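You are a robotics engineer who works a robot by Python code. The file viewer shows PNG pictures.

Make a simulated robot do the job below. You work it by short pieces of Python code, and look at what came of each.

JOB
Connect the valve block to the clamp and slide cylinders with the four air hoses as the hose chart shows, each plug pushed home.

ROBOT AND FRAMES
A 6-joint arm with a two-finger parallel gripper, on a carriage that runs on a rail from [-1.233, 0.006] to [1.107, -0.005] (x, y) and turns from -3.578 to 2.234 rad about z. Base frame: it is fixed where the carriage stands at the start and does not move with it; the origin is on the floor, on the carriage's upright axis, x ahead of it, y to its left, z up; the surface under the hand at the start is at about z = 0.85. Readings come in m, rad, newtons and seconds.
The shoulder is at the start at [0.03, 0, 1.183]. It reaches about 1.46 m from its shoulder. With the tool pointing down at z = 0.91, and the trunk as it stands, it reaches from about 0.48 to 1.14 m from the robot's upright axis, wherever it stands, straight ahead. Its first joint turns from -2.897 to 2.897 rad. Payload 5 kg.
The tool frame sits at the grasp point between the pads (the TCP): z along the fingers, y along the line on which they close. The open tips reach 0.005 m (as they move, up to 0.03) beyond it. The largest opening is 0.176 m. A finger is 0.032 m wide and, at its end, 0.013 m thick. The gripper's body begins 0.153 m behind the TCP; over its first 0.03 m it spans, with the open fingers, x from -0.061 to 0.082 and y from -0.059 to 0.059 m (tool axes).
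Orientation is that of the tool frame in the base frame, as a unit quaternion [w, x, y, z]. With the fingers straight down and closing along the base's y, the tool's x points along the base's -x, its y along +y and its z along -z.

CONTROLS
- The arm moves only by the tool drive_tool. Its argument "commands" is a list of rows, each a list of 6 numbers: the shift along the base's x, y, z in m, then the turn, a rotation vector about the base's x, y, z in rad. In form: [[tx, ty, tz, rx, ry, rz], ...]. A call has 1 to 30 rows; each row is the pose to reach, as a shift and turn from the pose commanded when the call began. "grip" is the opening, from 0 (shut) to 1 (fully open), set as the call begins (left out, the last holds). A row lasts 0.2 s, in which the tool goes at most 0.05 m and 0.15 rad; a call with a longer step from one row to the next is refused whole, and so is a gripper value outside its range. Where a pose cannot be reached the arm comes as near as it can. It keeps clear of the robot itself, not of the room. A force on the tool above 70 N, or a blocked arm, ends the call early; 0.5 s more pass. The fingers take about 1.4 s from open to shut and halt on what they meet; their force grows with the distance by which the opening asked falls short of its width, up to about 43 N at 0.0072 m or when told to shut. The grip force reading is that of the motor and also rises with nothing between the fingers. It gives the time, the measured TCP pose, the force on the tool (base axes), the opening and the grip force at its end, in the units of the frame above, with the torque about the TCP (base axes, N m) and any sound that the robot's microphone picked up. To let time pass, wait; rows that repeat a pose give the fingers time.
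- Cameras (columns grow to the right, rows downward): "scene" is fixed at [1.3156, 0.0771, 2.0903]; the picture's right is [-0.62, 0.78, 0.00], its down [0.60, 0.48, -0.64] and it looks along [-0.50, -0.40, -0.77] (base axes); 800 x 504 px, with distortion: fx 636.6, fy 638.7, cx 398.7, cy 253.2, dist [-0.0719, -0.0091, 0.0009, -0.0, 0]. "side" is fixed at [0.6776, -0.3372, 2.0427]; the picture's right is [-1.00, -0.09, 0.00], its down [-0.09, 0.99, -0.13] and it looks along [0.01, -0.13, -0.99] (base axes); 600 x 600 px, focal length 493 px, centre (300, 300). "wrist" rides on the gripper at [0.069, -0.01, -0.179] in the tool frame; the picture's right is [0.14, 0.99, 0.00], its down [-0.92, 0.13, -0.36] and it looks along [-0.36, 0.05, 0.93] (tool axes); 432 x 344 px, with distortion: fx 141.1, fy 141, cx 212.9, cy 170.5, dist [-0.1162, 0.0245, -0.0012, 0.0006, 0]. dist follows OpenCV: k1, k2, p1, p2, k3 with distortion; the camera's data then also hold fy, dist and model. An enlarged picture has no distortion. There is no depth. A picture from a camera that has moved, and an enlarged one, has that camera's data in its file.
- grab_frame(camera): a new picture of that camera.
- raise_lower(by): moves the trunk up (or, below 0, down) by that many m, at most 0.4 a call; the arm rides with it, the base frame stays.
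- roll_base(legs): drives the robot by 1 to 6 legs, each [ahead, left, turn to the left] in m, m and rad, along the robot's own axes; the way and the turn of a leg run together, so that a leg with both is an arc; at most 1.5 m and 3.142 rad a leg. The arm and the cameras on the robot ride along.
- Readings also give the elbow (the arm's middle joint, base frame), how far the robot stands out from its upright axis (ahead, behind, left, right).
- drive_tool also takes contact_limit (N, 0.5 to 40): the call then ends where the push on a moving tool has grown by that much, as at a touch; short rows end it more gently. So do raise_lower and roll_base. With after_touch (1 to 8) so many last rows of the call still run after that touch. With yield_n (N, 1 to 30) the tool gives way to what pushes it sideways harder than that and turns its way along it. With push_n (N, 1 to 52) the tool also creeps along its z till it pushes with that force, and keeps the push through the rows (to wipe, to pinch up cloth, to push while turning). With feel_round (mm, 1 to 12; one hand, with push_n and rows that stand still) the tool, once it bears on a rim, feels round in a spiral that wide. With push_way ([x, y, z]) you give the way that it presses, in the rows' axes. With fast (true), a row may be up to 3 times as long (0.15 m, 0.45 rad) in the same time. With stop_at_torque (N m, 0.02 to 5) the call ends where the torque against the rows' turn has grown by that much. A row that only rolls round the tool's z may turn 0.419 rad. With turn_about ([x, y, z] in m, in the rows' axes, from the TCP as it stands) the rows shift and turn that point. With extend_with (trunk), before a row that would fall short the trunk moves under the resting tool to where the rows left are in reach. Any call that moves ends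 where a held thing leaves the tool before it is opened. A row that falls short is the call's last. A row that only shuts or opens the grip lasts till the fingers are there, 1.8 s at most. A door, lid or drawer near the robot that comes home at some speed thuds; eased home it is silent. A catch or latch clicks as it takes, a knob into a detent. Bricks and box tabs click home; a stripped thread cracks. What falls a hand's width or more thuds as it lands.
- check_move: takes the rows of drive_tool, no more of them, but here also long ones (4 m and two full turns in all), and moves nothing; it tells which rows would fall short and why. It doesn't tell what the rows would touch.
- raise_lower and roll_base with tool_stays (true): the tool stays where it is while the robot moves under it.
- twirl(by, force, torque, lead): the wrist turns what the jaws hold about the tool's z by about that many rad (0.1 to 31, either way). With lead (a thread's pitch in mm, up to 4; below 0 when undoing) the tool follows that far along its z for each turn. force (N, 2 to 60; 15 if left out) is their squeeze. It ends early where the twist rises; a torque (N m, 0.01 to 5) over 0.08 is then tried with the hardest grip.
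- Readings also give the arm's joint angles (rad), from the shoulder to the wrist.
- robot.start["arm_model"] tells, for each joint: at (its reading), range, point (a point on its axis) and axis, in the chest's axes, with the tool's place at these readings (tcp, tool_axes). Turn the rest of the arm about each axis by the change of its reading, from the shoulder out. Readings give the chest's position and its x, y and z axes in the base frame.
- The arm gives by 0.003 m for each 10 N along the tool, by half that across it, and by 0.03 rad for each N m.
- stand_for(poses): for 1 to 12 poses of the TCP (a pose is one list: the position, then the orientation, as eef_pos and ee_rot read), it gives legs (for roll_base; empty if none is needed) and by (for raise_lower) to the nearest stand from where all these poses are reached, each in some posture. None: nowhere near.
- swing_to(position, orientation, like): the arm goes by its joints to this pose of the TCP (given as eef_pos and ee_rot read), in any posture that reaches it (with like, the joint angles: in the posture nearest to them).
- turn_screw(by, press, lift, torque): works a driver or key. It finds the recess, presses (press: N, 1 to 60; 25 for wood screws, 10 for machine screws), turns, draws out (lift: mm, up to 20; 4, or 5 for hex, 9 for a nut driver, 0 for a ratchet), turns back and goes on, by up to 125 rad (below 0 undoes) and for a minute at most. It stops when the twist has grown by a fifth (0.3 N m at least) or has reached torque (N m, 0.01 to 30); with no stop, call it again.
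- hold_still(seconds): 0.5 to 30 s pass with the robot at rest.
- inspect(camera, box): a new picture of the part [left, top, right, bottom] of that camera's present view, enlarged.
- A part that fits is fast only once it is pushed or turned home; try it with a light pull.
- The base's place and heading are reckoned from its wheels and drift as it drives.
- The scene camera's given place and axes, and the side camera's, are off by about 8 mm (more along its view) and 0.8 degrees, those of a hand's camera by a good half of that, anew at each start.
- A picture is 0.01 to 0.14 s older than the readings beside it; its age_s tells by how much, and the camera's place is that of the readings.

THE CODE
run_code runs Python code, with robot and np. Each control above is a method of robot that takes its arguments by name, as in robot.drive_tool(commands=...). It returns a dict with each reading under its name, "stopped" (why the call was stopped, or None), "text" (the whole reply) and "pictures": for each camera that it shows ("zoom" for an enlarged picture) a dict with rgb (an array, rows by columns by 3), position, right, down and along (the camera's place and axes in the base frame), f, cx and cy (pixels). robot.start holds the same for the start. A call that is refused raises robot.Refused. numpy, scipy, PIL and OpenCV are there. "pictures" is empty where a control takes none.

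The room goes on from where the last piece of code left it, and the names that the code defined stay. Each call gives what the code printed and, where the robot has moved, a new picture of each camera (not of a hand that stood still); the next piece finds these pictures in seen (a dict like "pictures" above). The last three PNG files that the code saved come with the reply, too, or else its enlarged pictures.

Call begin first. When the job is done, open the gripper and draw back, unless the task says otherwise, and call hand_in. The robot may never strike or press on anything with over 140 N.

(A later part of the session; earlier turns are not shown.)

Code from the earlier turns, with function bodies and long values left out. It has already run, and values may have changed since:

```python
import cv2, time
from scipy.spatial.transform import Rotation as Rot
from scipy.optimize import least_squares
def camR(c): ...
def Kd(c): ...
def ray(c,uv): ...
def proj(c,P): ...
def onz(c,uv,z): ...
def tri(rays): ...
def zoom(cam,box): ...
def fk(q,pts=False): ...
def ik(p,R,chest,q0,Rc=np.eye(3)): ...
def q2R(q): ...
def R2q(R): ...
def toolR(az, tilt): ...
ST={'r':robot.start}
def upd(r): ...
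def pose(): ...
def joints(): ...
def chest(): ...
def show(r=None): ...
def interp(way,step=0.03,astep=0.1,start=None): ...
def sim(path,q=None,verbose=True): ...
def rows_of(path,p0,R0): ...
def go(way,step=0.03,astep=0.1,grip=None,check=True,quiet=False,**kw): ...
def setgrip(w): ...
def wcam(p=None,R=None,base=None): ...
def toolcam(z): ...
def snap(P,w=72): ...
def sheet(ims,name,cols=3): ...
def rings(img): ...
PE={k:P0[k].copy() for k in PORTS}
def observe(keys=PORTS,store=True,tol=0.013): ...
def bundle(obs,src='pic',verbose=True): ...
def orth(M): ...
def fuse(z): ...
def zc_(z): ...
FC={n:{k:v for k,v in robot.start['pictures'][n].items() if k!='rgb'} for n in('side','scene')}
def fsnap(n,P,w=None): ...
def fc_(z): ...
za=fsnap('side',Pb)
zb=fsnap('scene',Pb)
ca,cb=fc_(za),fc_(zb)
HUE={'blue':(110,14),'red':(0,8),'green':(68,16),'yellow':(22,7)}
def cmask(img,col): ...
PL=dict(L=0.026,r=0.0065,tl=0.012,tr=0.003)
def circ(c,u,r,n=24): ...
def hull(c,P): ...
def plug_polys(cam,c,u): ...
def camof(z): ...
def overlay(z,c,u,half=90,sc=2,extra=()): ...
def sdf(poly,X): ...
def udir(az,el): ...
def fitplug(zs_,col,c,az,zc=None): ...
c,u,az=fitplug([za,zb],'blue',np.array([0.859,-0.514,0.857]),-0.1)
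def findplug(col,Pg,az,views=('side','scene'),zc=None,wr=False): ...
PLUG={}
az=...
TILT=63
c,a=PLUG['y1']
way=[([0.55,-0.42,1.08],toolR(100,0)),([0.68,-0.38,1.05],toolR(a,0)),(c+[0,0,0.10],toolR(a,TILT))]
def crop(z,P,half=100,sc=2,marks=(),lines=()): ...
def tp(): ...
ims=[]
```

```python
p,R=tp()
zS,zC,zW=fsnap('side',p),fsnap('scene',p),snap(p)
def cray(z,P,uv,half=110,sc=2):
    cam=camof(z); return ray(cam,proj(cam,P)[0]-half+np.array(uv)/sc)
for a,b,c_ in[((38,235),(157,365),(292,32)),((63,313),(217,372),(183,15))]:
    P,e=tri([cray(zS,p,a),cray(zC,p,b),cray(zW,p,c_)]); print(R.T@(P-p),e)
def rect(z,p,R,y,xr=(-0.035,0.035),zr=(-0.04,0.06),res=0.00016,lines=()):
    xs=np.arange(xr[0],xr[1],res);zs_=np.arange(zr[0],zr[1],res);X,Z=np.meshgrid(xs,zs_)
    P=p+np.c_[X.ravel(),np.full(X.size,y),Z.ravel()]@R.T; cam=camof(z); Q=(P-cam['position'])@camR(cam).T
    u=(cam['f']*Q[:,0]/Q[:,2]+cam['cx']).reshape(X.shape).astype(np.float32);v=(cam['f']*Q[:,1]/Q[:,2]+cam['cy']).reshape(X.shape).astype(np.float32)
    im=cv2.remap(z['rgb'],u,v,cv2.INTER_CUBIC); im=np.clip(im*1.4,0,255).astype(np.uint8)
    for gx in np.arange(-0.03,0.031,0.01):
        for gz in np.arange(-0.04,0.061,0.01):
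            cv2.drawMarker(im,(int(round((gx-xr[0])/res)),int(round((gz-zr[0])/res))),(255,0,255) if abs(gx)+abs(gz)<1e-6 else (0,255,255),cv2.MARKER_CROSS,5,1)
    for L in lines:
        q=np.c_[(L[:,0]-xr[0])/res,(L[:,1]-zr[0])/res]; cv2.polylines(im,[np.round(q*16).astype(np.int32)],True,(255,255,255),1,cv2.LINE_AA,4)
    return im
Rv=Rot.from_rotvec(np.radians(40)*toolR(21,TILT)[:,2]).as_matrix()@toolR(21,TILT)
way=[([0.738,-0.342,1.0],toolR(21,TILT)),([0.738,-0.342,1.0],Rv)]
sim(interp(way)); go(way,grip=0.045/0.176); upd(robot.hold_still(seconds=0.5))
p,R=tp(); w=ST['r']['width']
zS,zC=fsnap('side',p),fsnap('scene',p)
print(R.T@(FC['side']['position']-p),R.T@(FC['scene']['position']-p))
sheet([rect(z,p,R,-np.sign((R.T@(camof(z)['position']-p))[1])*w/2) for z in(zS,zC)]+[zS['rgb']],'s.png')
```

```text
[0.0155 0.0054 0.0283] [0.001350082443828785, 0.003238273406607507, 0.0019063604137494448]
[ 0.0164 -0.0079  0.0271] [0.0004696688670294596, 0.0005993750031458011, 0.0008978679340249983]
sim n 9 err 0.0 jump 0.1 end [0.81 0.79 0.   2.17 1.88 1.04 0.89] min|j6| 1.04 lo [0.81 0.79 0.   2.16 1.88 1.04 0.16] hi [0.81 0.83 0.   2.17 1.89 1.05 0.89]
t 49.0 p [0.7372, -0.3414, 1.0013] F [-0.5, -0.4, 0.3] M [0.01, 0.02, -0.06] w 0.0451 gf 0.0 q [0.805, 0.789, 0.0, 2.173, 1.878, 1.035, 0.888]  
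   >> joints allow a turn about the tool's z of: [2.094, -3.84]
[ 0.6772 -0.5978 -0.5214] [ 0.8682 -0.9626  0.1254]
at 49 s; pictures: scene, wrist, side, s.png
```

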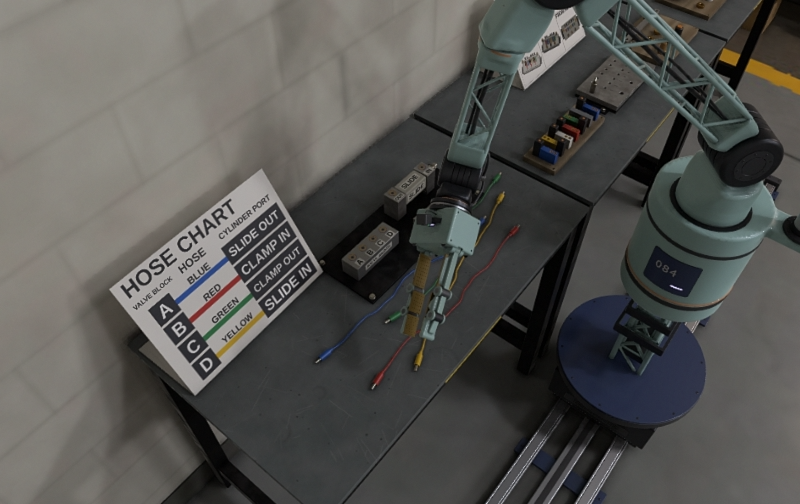

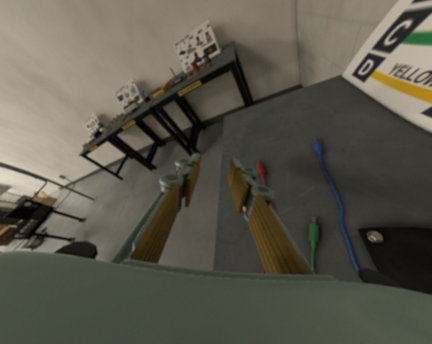

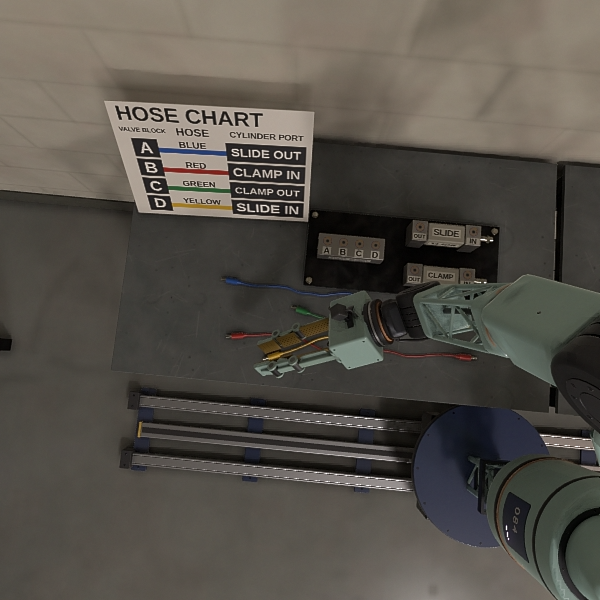

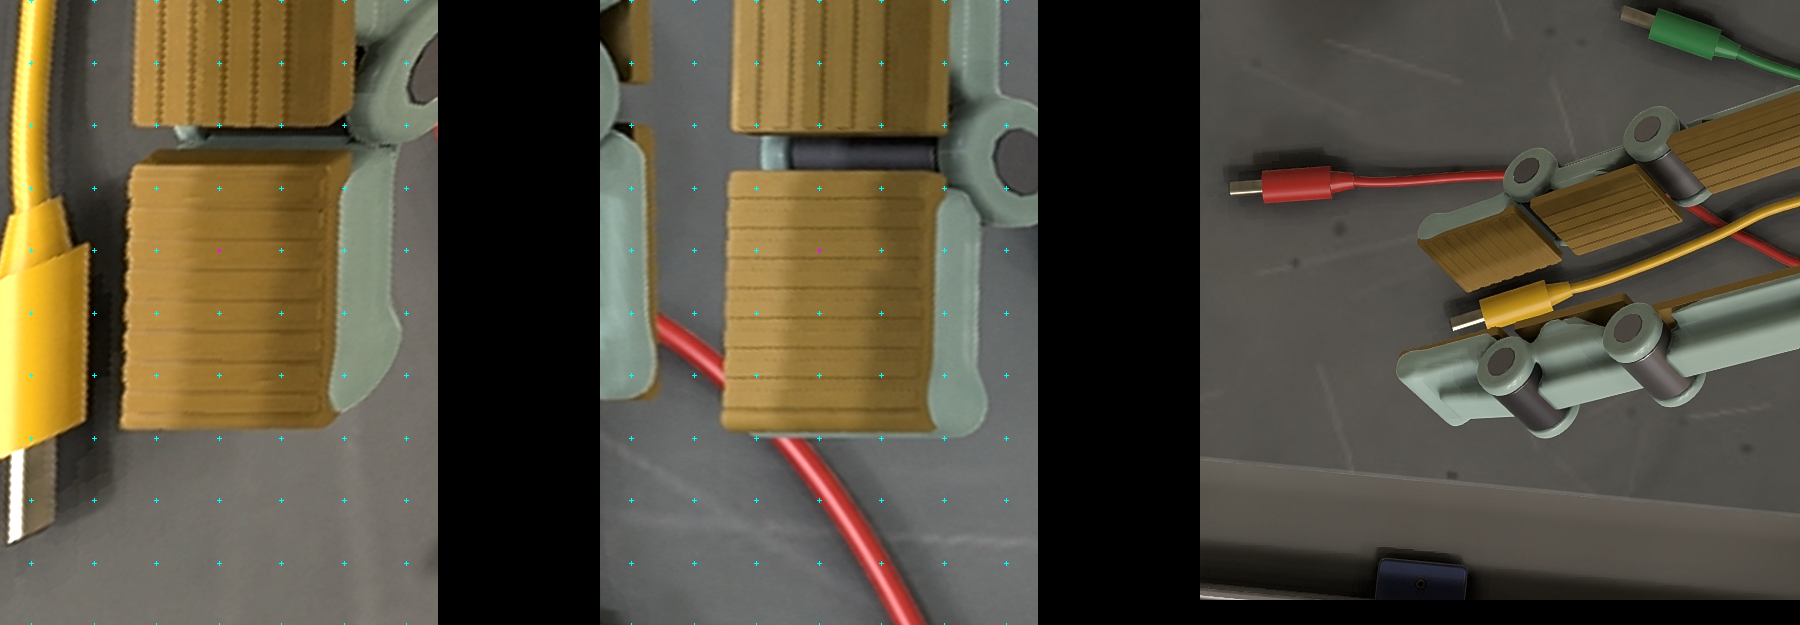

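```python
ZT=0.0275; TAB=0.8503
def ctool(tilt=TILT,s=0.005,h=0.0057):
    a=np.radians(tilt); return np.array([-0.016+h*np.sin(a)+s*np.cos(a),0,ZT-h*np.cos(a)+s*np.sin(a)])
def pickpose(c,az,dz=0,tilt=TILT,s=0.005):
    R=toolR(az,tilt); c=np.array([c[0],c[1],TAB+0.0065]); return c-R@ctool(tilt,s)+[0,0,dz],R
def rel(d=(0,0,0),rv=(0,0,0),n=1,hold=2,**kw):
    v=np.r_[d,rv]; rows=[list(map(float,v*(i+1)/n)) for i in range(n)]; rows+=[rows[-1]]*hold
    return upd(robot.drive_tool(commands=rows,**kw))
def settle(p1,R1,tol=0.0005,it=3,at=None):
    at=np.zeros(3) if at is None else at
    for i in range(it+1):
        if i==0: rel(hold=1)
        p,R=tp(); d=(p1+R1@at)-(p+R@at); rv=Rot.from_matrix(R1@R.T).as_rotvec()
        if (np.linalg.norm(d)<tol and np.linalg.norm(rv)<0.012) or i==it: break
        if np.linalg.norm(rv)<0.012: r=rel(d)
        else: r=rel(p1-p,rv)
        if r['stopped']: show(r); break
    print('settled',i,(d*1000).round(1),rv.round(3)); return p,R
def padlines(p,R,w):
    T=lambda v:p+R@np.array(v)
    return [np.array([T([-.016,s*w/2,-0.012]),T([-.016,s*w/2,ZT]),T([.016,s*w/2,ZT]),T([.016,s*w/2,-0.012])]) for s in(-1,1)]
def views(P,half=110,marks=(),lines=(),name='s.png'):
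    ims=[crop(z,P,half,220/half,marks,lines) for z in(fsnap('side',P),fsnap('scene',P),snap(P))]
    if name: sheet(ims,name)
    return ims
c,a=PLUG['y1']
go([([0.738,-0.342,1.0],toolR(21,TILT)),pickpose(c,a,0.04)],grip=0.024/0.176)
go([pickpose(c,a,0.01)],step=0.01)
p,R=settle(*pickpose(c,a,0.01))
views(c,marks=[c]);
```

```text
t 51.9 p [0.7161, -0.3516, 0.9187] F [-0.5, 0.3, -0.4] M [0.02, -0.05, -0.05] w 0.0239 gf 0.1 q [0.845, 0.93, 0.0, 2.159, 1.894, 1.087, 0.052]  
   >> joints allow a turn about the tool's z of: [2.967, -2.967]
t 53.1 p [0.7185, -0.3493, 0.8879] F [0.0, -0.9, 0.0] M [0.01, 0.0, 0.05] w 0.0239 gf 0.1 q [0.836, 0.977, 0.0, 2.145, 1.922, 1.093, 0.026]  
   >> joints allow a turn about the tool's z of: [2.967, -2.967]
settled 3 [0.1 1.  1.3] [-0.004 -0.005  0.004]
at 56 s; pictures: scene, wrist, side, s.png
```

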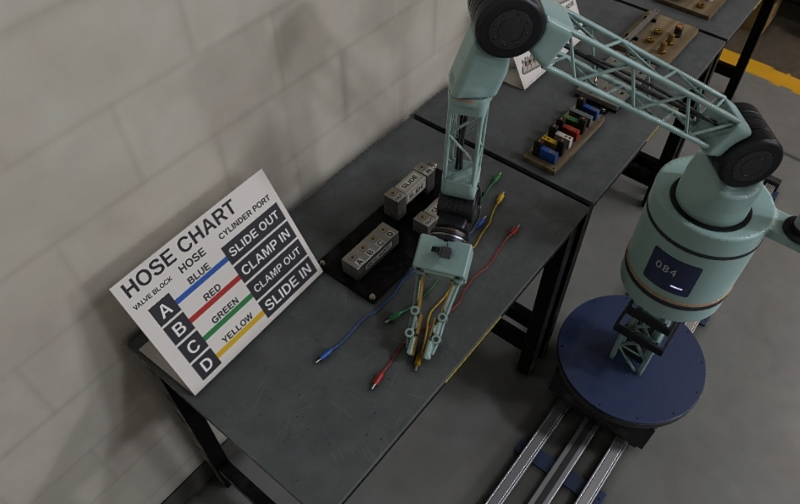

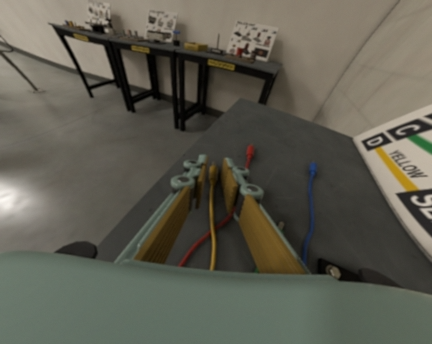

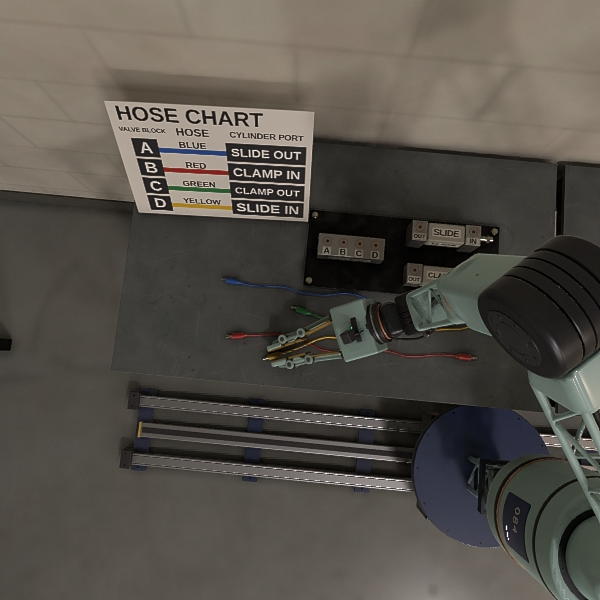

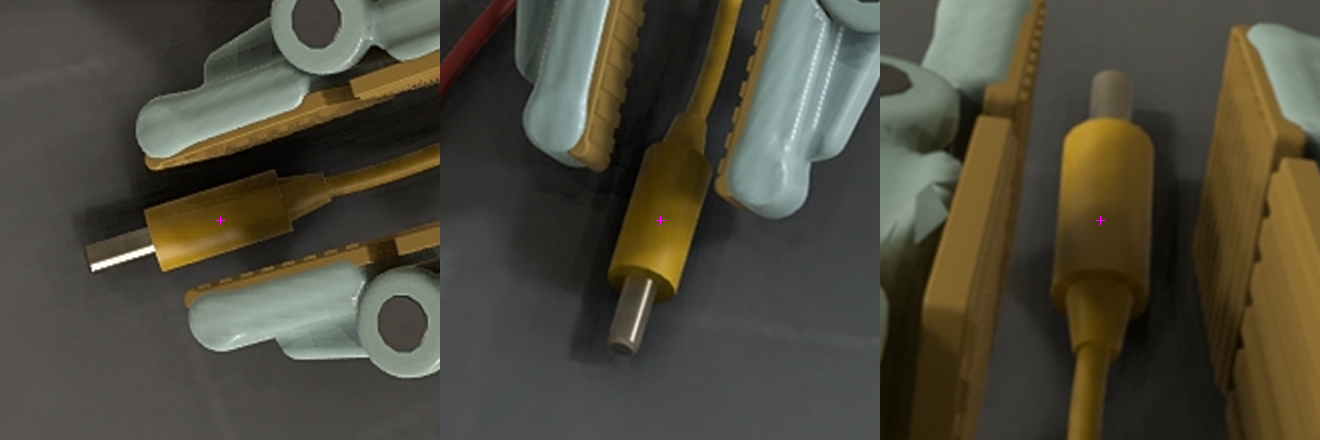

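```python
def low(p,R,zt=ZT): return (p+R@np.array([-0.016,0,zt]))[2]
r=rel((0,0,-0.013),n=13,hold=0,contact_limit=2.5); show(r)
r=rel(hold=2); show(r); p,R=tp(); print(p,'corner z',low(p,R,0.0283))
```

```text
t 58.6 p [0.7178, -0.3497, 0.8776] F [-0.1, 0.3, -0.1] M [0.0, -0.01, -0.01] w 0.0239 gf 0.1 q [0.838, 0.993, 0.0, 2.145, 1.929, 1.096, 0.01] STOP stopped in row 12: the force on the tool changed by as much as was asked; the commanded pose now lies on the row's line, as far along as the tool got
   >> joints allow a turn about the tool's z of: [2.967, -2.967]
   >> stopped in row 12: the force on the tool changed by as much as was asked; the commanded pose now lies on the row's line, as far along as the tool got
t 59.2 p [0.7178, -0.3497, 0.8776] F [-1.0, -0.6, 0.4] M [0.03, -0.01, -0.01] w 0.0239 gf 0.1 q [0.838, 0.993, 0.0, 2.145, 1.929, 1.096, 0.01]  
   >> mean force: [0.21, 0.14, 0.79]
   >> joints allow a turn about the tool's z of: [2.967, -2.967]
[ 0.7168 -0.3496  0.8773] corner z 0.8501445720013541
at 59 s; pictures: scene, wrist, side, 183_zoom.png
```

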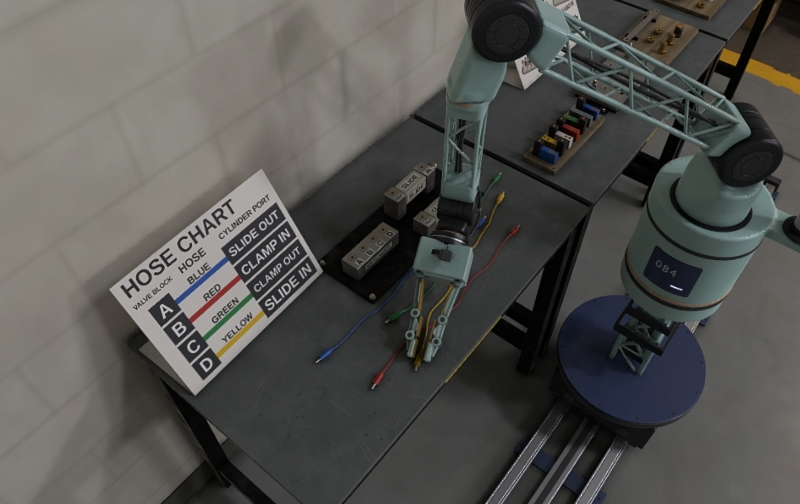

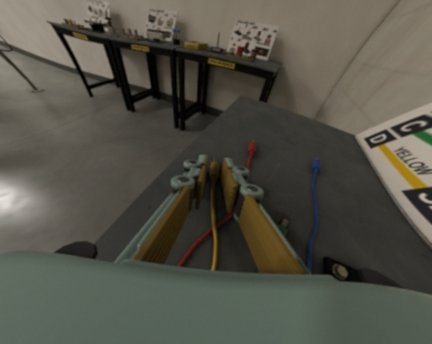

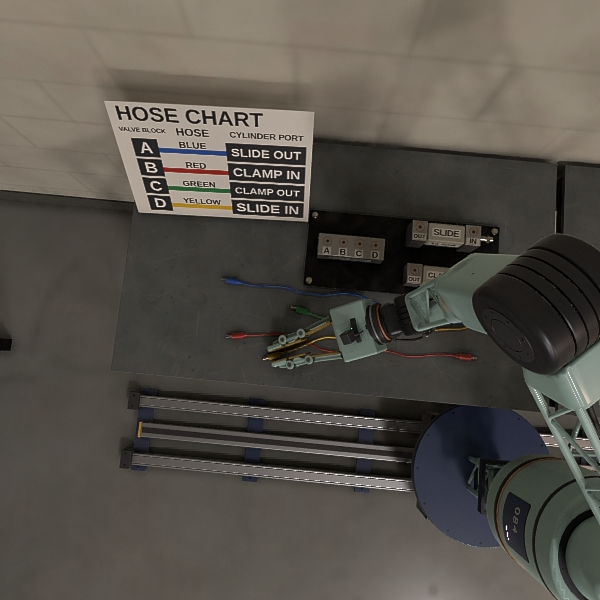

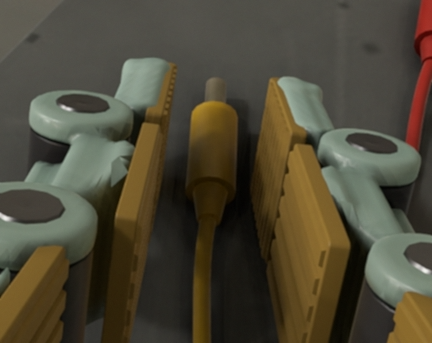

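```python
r=rel((0,0,0.0004),hold=1)
r=upd(robot.drive_tool(commands=[[0]*6]*4,grip=0.0)); show(r)
i1=views(c,name=None)
r=rel((0,0,0.03),n=5); show(r)
p,R=tp(); i2=views(p+R@ctool(),marks=[p+R@ctool()],name=None)
sheet(i1+i2,'s.png')
```

```text
t 61.4 p [0.7182, -0.3502, 0.8776] F [-0.2, 0.7, -0.4] M [-0.01, 0.0, -0.04] w 0.0128 gf 42.3 q [0.838, 0.993, 0.0, 2.143, 1.927, 1.096, 0.012]  
   >> mean force: [-0.03, 0.33, 0.0]
   >> joints allow a turn about the tool's z of: [2.967, -2.967]
t 62.9 p [0.7177, -0.3502, 0.9062] F [-0.2, -0.5, -0.4] M [0.0, 0.04, -0.01] w 0.0128 gf 42.9 q [0.84, 0.942, 0.0, 2.159, 1.909, 1.082, 0.049]  
   >> mean force: [-0.53, 0.28, -0.22]
   >> joints allow a turn about the tool's z of: [2.967, -2.967]
at 63 s; pictures: scene, wrist, side, s.png
```

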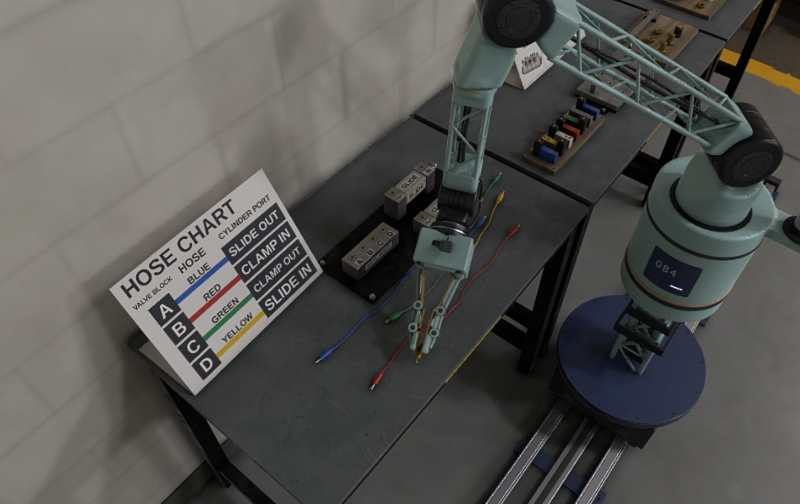

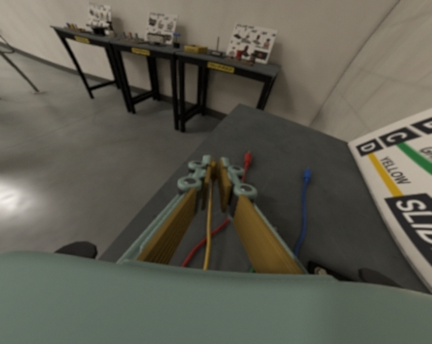

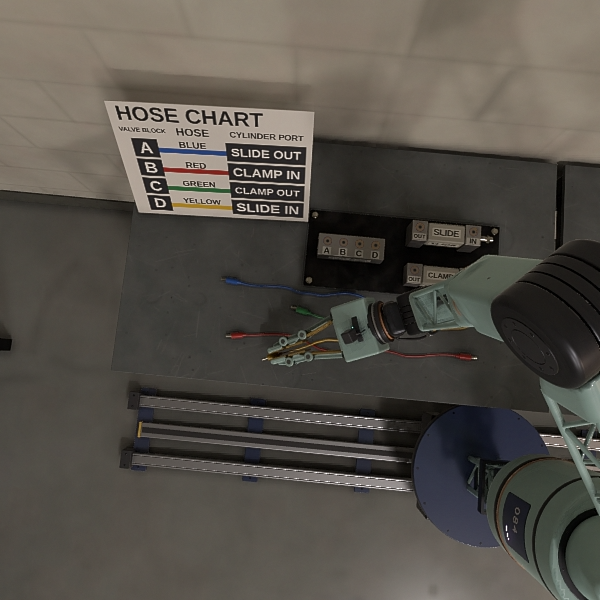

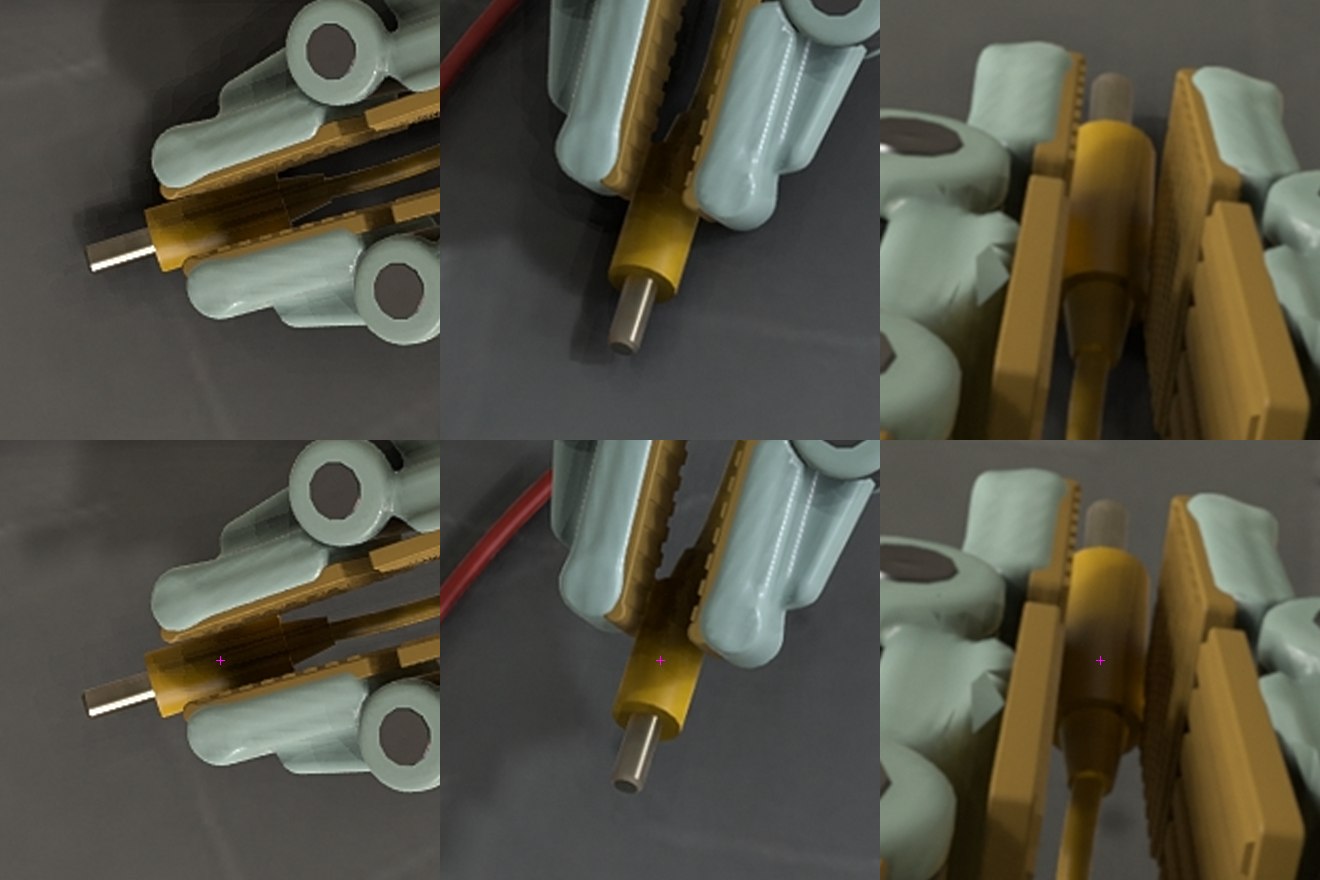

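```python
def utool(tilt=TILT): a=np.radians(tilt); return np.array([np.cos(a),0,np.sin(a)])
HAND=dict(c=ctool(),u=utool())
def tiptool(): return HAND['c']+HAND['u']*(PL['L']/2+PL['tl'])
def inspose(k,az,dz):
    u=HAND['u']; R=toolR(az,np.degrees(np.arctan2(u[2],u[0]))-90)
    return PE[k]+[0,0,dz]-R@tiptool(),R
way=[([0.70,-0.37,1.0],toolR(20,55)),([0.62,-0.50,1.04],toolR(10,10)),inspose('D',0,0.06)]
sim(interp(way))
go(way,step=0.02,astep=0.07)
rel(hold=2)
p,R=tp(); views(p+R@tiptool(),marks=[p+R@tiptool(),PE['D']],half=160);
```

```text
sim n 20 err 0.0 jump 0.25 end [ 0.75  0.85  0.    1.41 -0.33  1.25  2.55] min|j6| 0.51 lo [ 0.75  0.58  0.    1.41 -0.33  0.51  0.1 ] hi [0.84 0.89 0.   2.18 1.89 1.25 2.55]
t 69.3 p [0.5421, -0.6204, 1.0148] F [0.1, -0.4, 0.2] M [0.03, 0.05, 0.01] w 0.0128 gf 42.7 q [0.752, 0.852, 0.0, 1.412, -0.332, 1.255, 2.559]  
   >> joints allow a turn about the tool's z of: [0.349, -5.411]
at 71 s; pictures: scene, wrist, side, s.png
```

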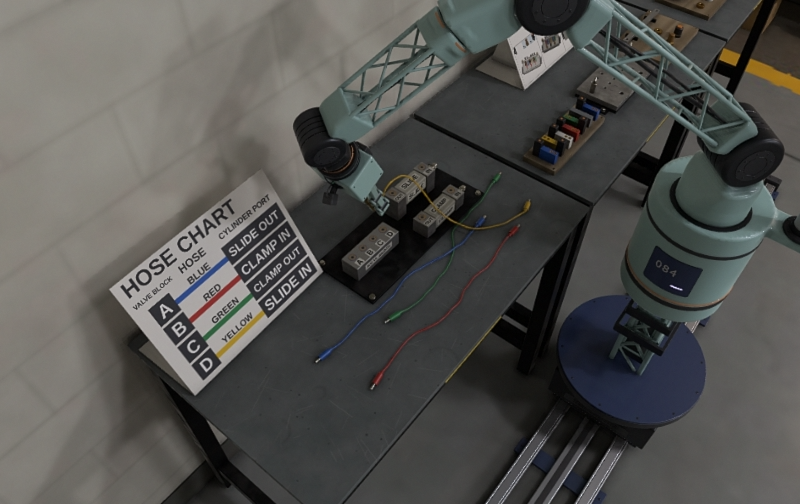

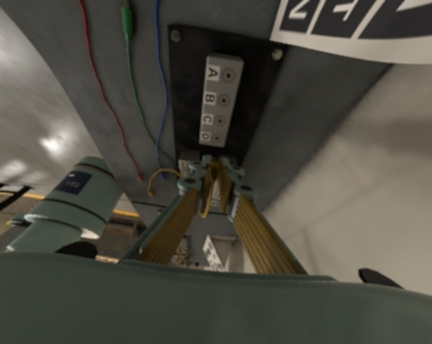

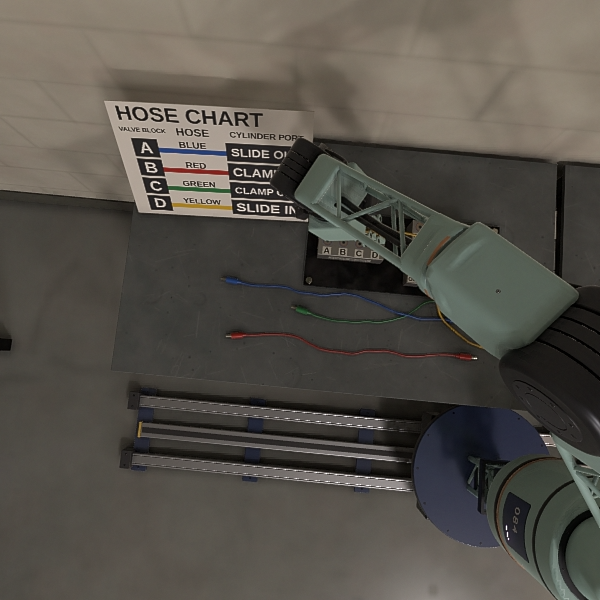

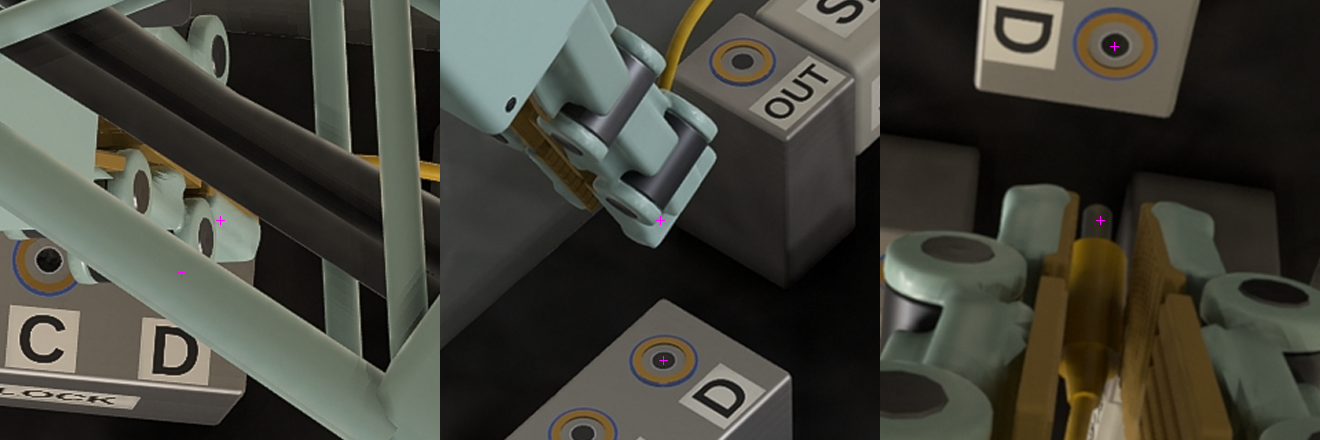

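```python
def hsnap():
    p,R=pose(); return snap(p+R@(HAND['c']+0.005*HAND['u']))
def hview(z,c=None,u=None,half=85,sc=4,extra=(),gain=1.6):
    p,R=fuse(z); c=HAND['c'] if c is None else c; u=HAND['u'] if u is None else u
    z2=dict(z); z2['rgb']=np.clip(z['rgb']*gain,0,255).astype(np.uint8)
    return [crop(z2,p+R@(c+u*0.005),half,sc),overlay(z2,p+R@c,R@u,half,sc,extra)]
z=hsnap(); sheet(hview(z),'s.png')
```

```text
at 73 s; pictures: s.png
```

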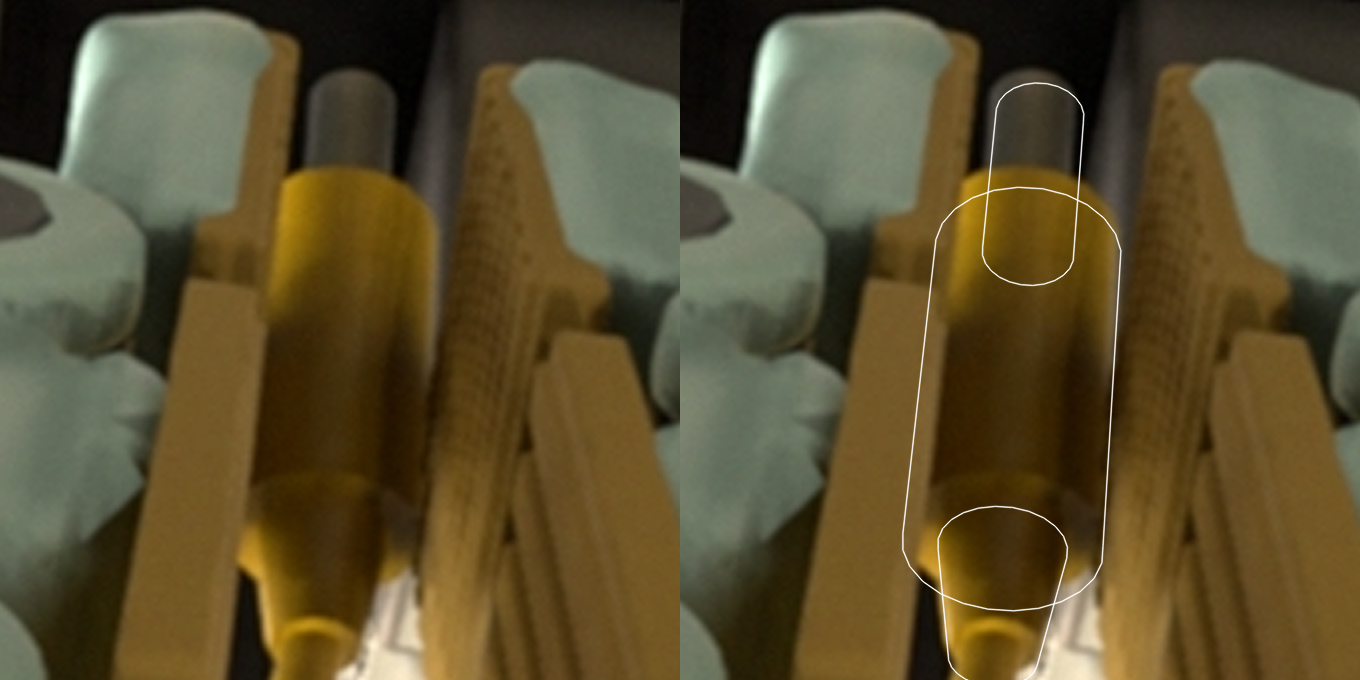

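```python
def handfit(z,pts,half=85,sc=4,prior=(0.0006,0.001,0.0008,0.03,0.015)):
    # pts: crop pixels of the topmost points of: tip end, body front rim, body rear rim, boot end (None = not seen)
    p,R=fuse(z); cam=camof(z); c0,u0=HAND['c'],HAND['u']; uv0=proj(cam,p+R@(c0+u0*0.005))[0]-half
    w0=np.array([u0[2],0,-u0[0]]); w0/=np.linalg.norm(w0); L=PL['L']
    def mod(x):
        c=c0+w0*x[0]+u0*x[1]+np.array([0,x[2],0]); u=u0+w0*x[3]+np.array([0,x[4],0]); return c,u/np.linalg.norm(u)
    def f(x):
        c,u=mod(x); out=[]
        for q,(s_,r_) in zip(pts,[(L/2+PL['tl'],PL['tr']-0.0002),(L/2,PL['r']),(-L/2,PL['r']),(-L/2-0.009,0.0028)]):
            if q is None: continue
            e=proj(cam,p+circ(c+u*s_,u,r_,180)@R.T); e=(e-uv0)*sc; ctr=(proj(cam,p+R@(c+u*s_))[0]-uv0)*sc
            out+=[(e[:,1].min()-q[1])/2.5]+([(ctr[0]-q[0])/3] if q[0] is not None else [])
        return np.r_[out,x/np.array(prior)]
    s=least_squares(f,np.zeros(5),x_scale=[.001,.001,.001,.03,.03],jac=lambda x:np.array([(f(x+d)-f(x-d))/(2*d.sum()) for d in np.diag([1e-4]*3+[3e-3]*2)]).T)
    print('handfit',s.x,s.fun.round(1)); return mod(s.x)
c_,u_=handfit(z,[(352,69),(None,167),(None,474),(318,618)]); print(c_,u_)
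HAND.update(c=c_,u=u_)
i1=hview(z)[1:]
go([inspose('D',0,0.02)],step=0.01)
go([inspose('D',0,0.005)],step=0.004,contact_limit=4)
p,R=settle(*inspose('D',0,0.005),at=tiptool(),it=2)
z=hsnap(); sheet(i1+hview(z,extra=[PE['D']]),'s.png')
```

```text
handfit [ 0.0004  0.001  -0.0002  0.0141 -0.0174] [-0.8  0.3  1.8 -1.5  0.7 -0.3  0.6  1.  -0.2  0.5 -1.2]
[-0.0079 -0.0002  0.03  ] [ 0.4664 -0.0174  0.8844]
t 74.7 p [0.541, -0.6228, 0.9759] F [0.5, 0.3, -0.1] M [-0.04, 0.01, -0.02] w 0.0128 gf 42.9 q [0.752, 0.892, 0.0, 1.421, -0.342, 1.213, 2.573]  
   >> joints allow a turn about the tool's z of: [0.349, -5.585]
t 76.1 p [0.544, -0.6193, 0.959] F [0.5, -0.4, -0.4] M [0.01, 0.01, -0.01] w 0.0128 gf 42.7 q [0.745, 0.909, 0.0, 1.422, -0.351, 1.199, 2.59]  
   >> joints allow a turn about the tool's z of: [0.349, -5.585]
settled 2 [ 0.  -0.8  1.7] [ 0.004  0.    -0.   ]
at 78 s; pictures: scene, wrist, side
```

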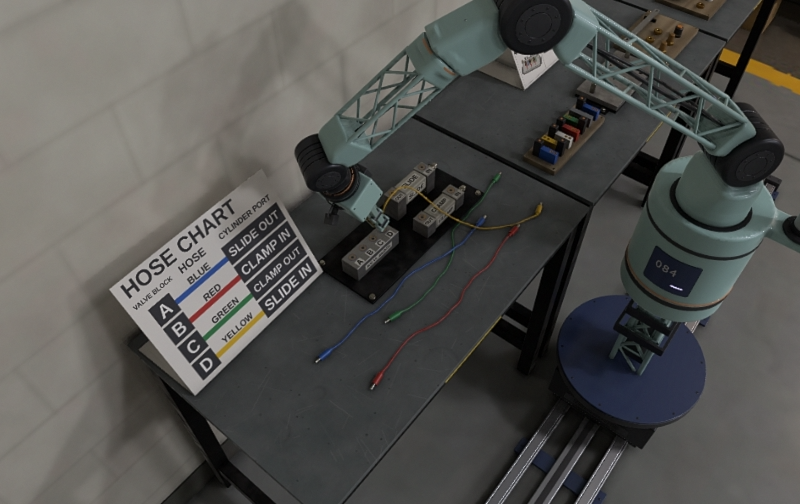

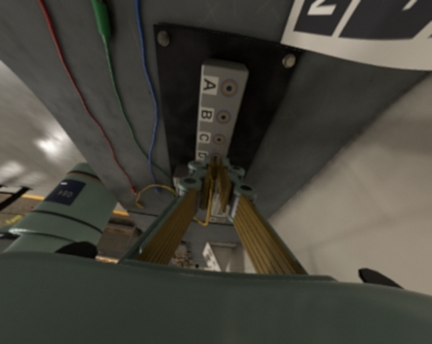

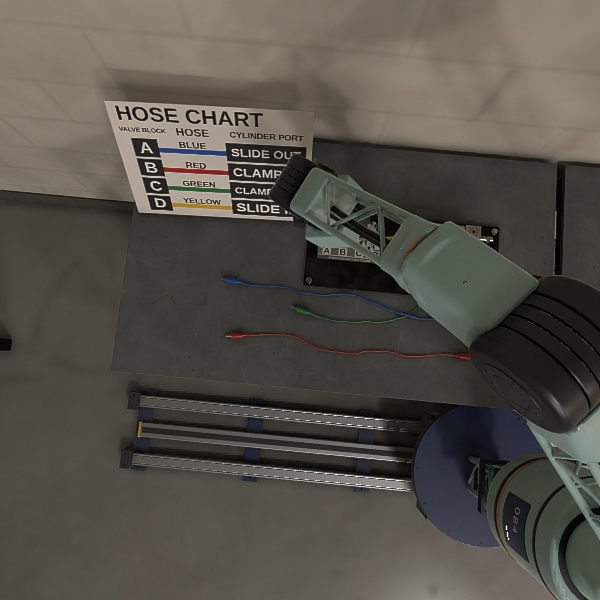

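View /workdir/runs/start0/s.png

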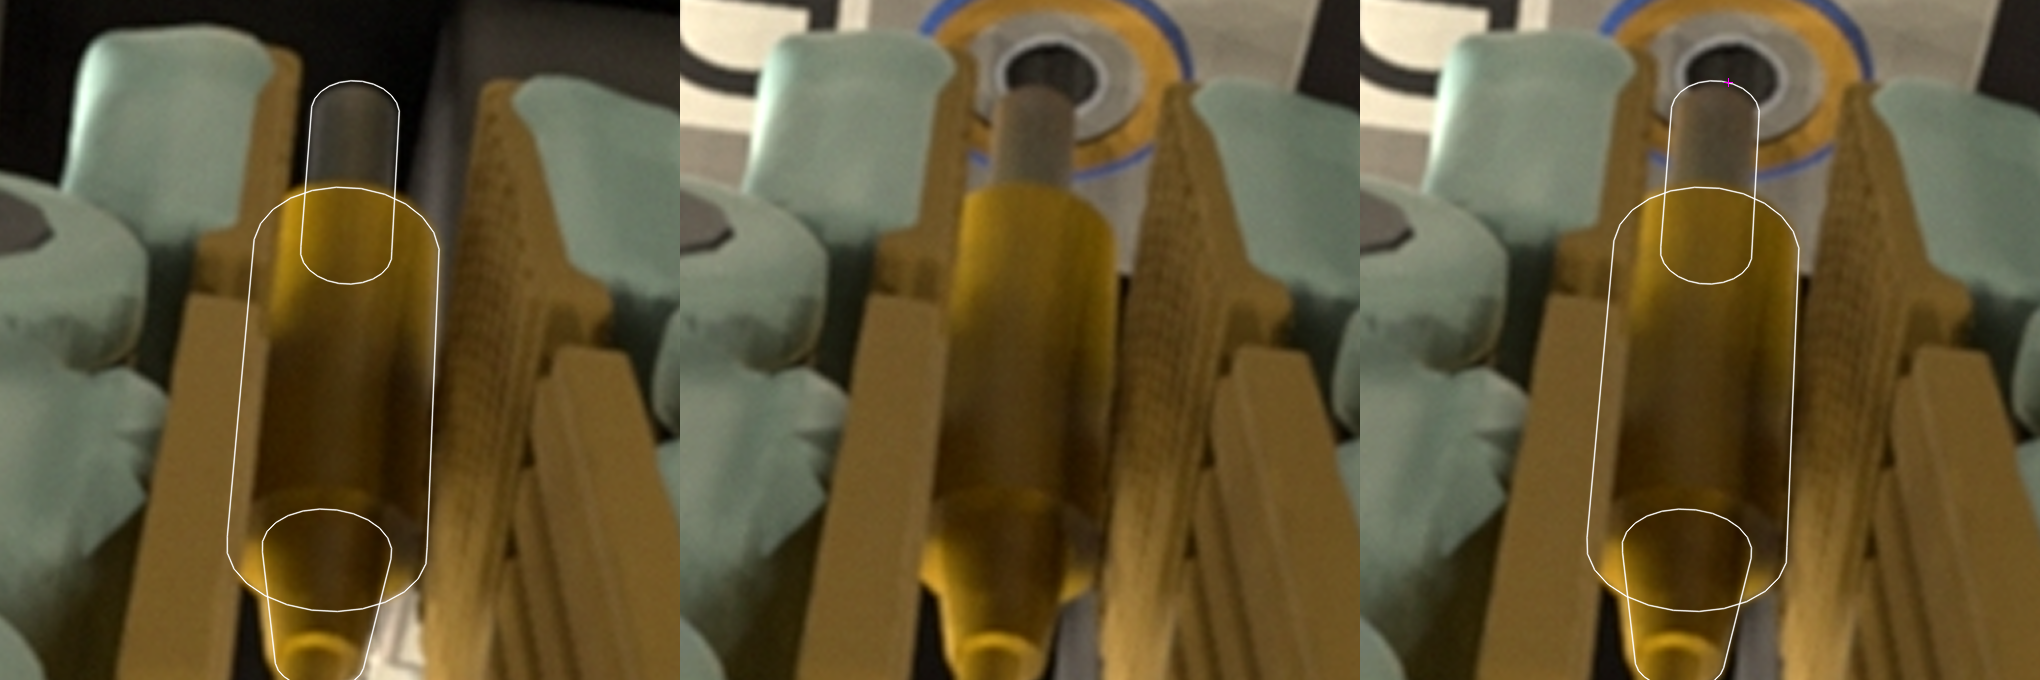

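```python
def tipoff(k):
    z=hsnap(); p,R=fuse(z); d=p+R@tiptool()-PE[k]; print('tip-port mm',(d*1000).round(1),'axis',(R@HAND['u']).round(3)); return z,d
r=rel((0.0002,-0.0007,-0.001)); z,d=tipoff('D'); i1=hview(z,extra=[PE['D']])[:1]
r=rel((0,0,-0.012),n=12,hold=0,contact_limit=4); show(r)
r=rel(hold=2); show(r)
z,d=tipoff('D'); sheet(i1+hview(z,extra=[PE['D']])[:1],'s1.png')
```

```text
tip-port mm [-0.2 -0.3  2.8] axis [ 0.001  0.014 -1.   ]
t 81.0 p [0.545, -0.621, 0.9533] F [-0.5, -1.3, 0.5] M [-0.01, 0.06, 0.03] w 0.0128 gf 42.9 q [0.745, 0.916, 0.0, 1.424, -0.353, 1.19, 2.594] STOP stopped in row 7: the force on the tool changed by as much as was asked; the commanded pose now lies on the row's line, as far along as the tool got
   >> joints allow a turn about the tool's z of: [0.349, -5.585]
   >> stopped in row 7: the force on the tool changed by as much as was asked; the commanded pose now lies on the row's line, as far along as the tool got
t 81.7 p [0.544, -0.6209, 0.9531] F [-1.6, 0.6, 0.9] M [0.01, 0.07, -0.02] w 0.0128 gf 42.7 q [0.747, 0.918, 0.0, 1.419, -0.351, 1.196, 2.592]  
   >> mean force: [-0.89, 0.47, 0.94]
   >> joints allow a turn about the tool's z of: [0.349, -5.585]
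tip-port mm [ 1.3 -0.3 -1.9] axis [-0.002  0.015 -1.   ]
at 82 s; pictures: scene, wrist, side, s1.png
```

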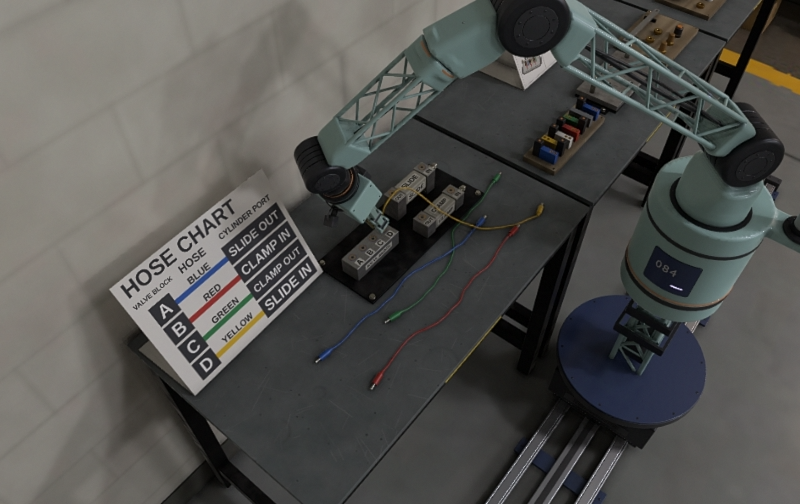

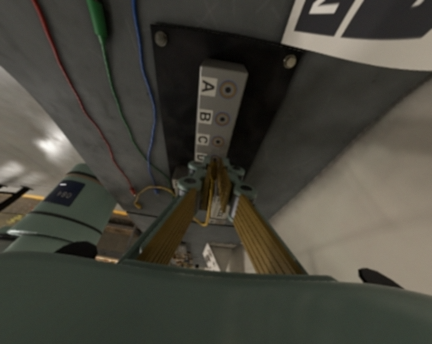

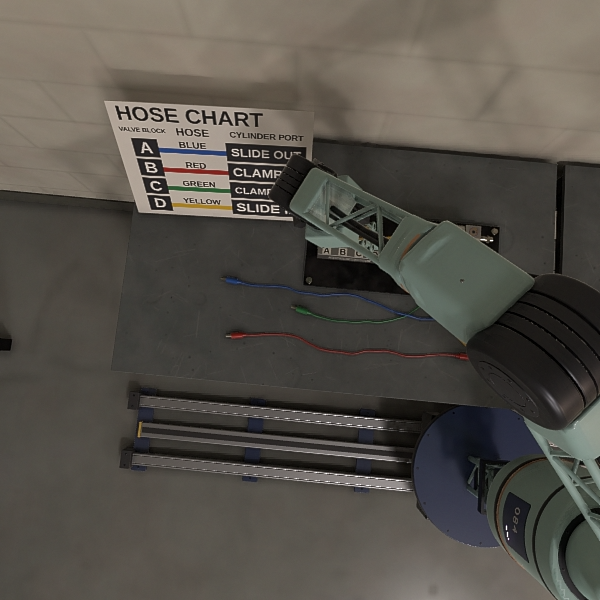

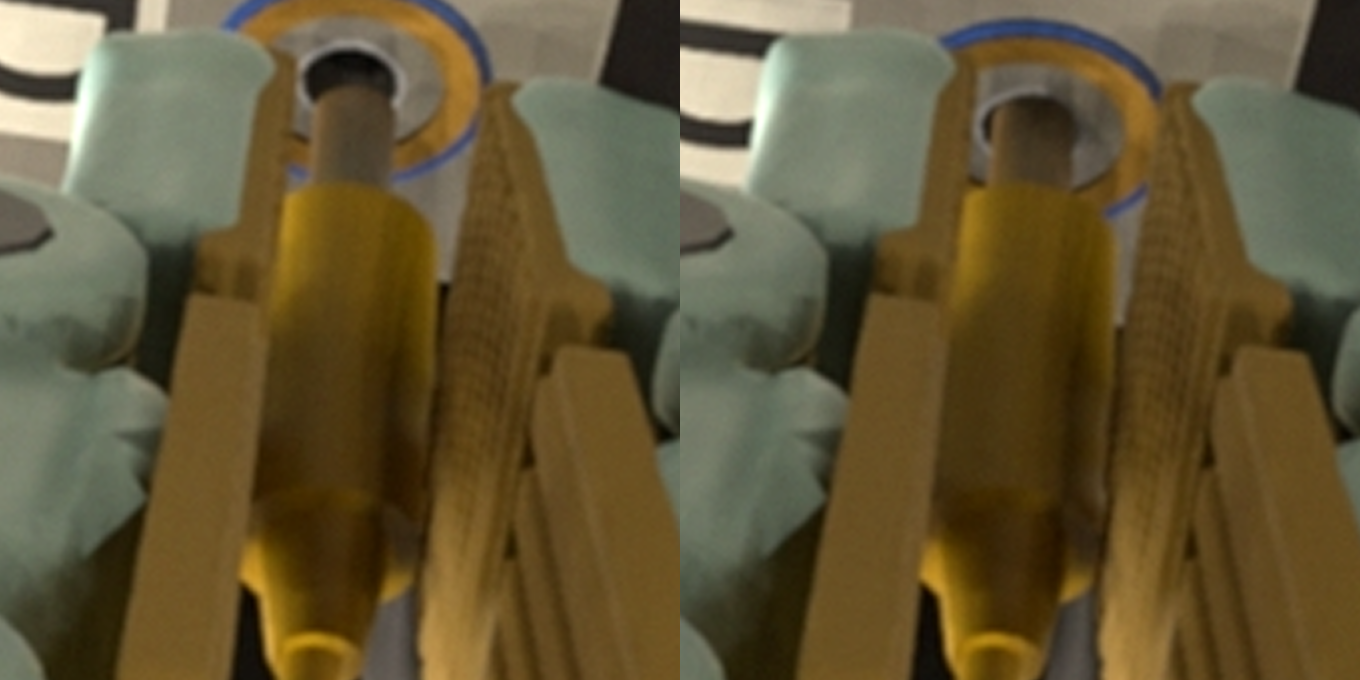

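```python
def meanF(r):
    for k in r:
        if 'mean' in k and k!='text': return np.array(r[k],float)
    return np.array(r['ft_force'])
def extra(r):
    known=('time_s','eef_pos','ee_rot','ft_force','moment','width','grasp_force','joint angles','elbow','trunk travel','robot x','stands out','chest','joints allow','mean force')
    return [l for l in r['text'].split('\n') if not l.startswith(known)]
def pushloop(k,n=12,dz=0.001,fmax=20,zmin=-0.017):
    F=meanF(ST['r'])
    for i in range(n):
        lat=np.clip(F[:2]*0.00015,-0.0006,0.0006)
        r=rel((lat[0],lat[1],-dz),hold=3); F=meanF(r); p,R=pose(); d=p+R@tiptool()-PE[k]
        print(i,(d*1000).round(1),F.round(1),r['moment'],r['width'],extra(r))
        if F[2]>fmax or r['stopped'] or d[2]<zmin: break
    return r
rel((-0.0005,0.0004,0),hold=3)
pushloop('D',n=8,fmax=12)
z,d=tipoff('D'); sheet(hview(z,extra=[PE['D']]),'s2.png')
```

```text
0 [ 0.7  1.1 -3.1] [-0.2 -1.1  0.5] [-0.09, 0.04, 0.04] 0.0128 []
1 [ 1.4 -0.4 -4.3] [-1.9 -1.4  1.8] [-0.06, 0.1, 0.02] 0.0128 []
2 [ 1.6 -0.4 -4.8] [-1.8 -1.3  3.2] [-0.06, 0.1, 0.04] 0.0128 []
3 [ 1.2  0.5 -5.3] [ 1.9 -1.4  3.8] [-0.04, 0.0, 0.01] 0.0128 []
4 [ 0.6  0.6 -6.8] [1.8 1.1 3. ] [0.06, 0.01, -0.01] 0.0128 []
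5 [ 0.1 -0.2 -8.1] [-0.1  0.4  3. ] [-0.04, 0.11, -0.01] 0.0128 []
6 [ 0.8  0.9 -7.6] [-0.4  0.2  3.9] [-0.03, 0.13, 0.01] 0.0128 []
7 [ 0.8  0.9 -7.8] [-0.9 -0.4  4.8] [-0.02, 0.16, -0.01] 0.0128 []
tip-port mm [ 0.6  0.4 -8. ] axis [-0.005  0.013 -1.   ]
at 90 s; pictures: scene, wrist, side, s2.png
```

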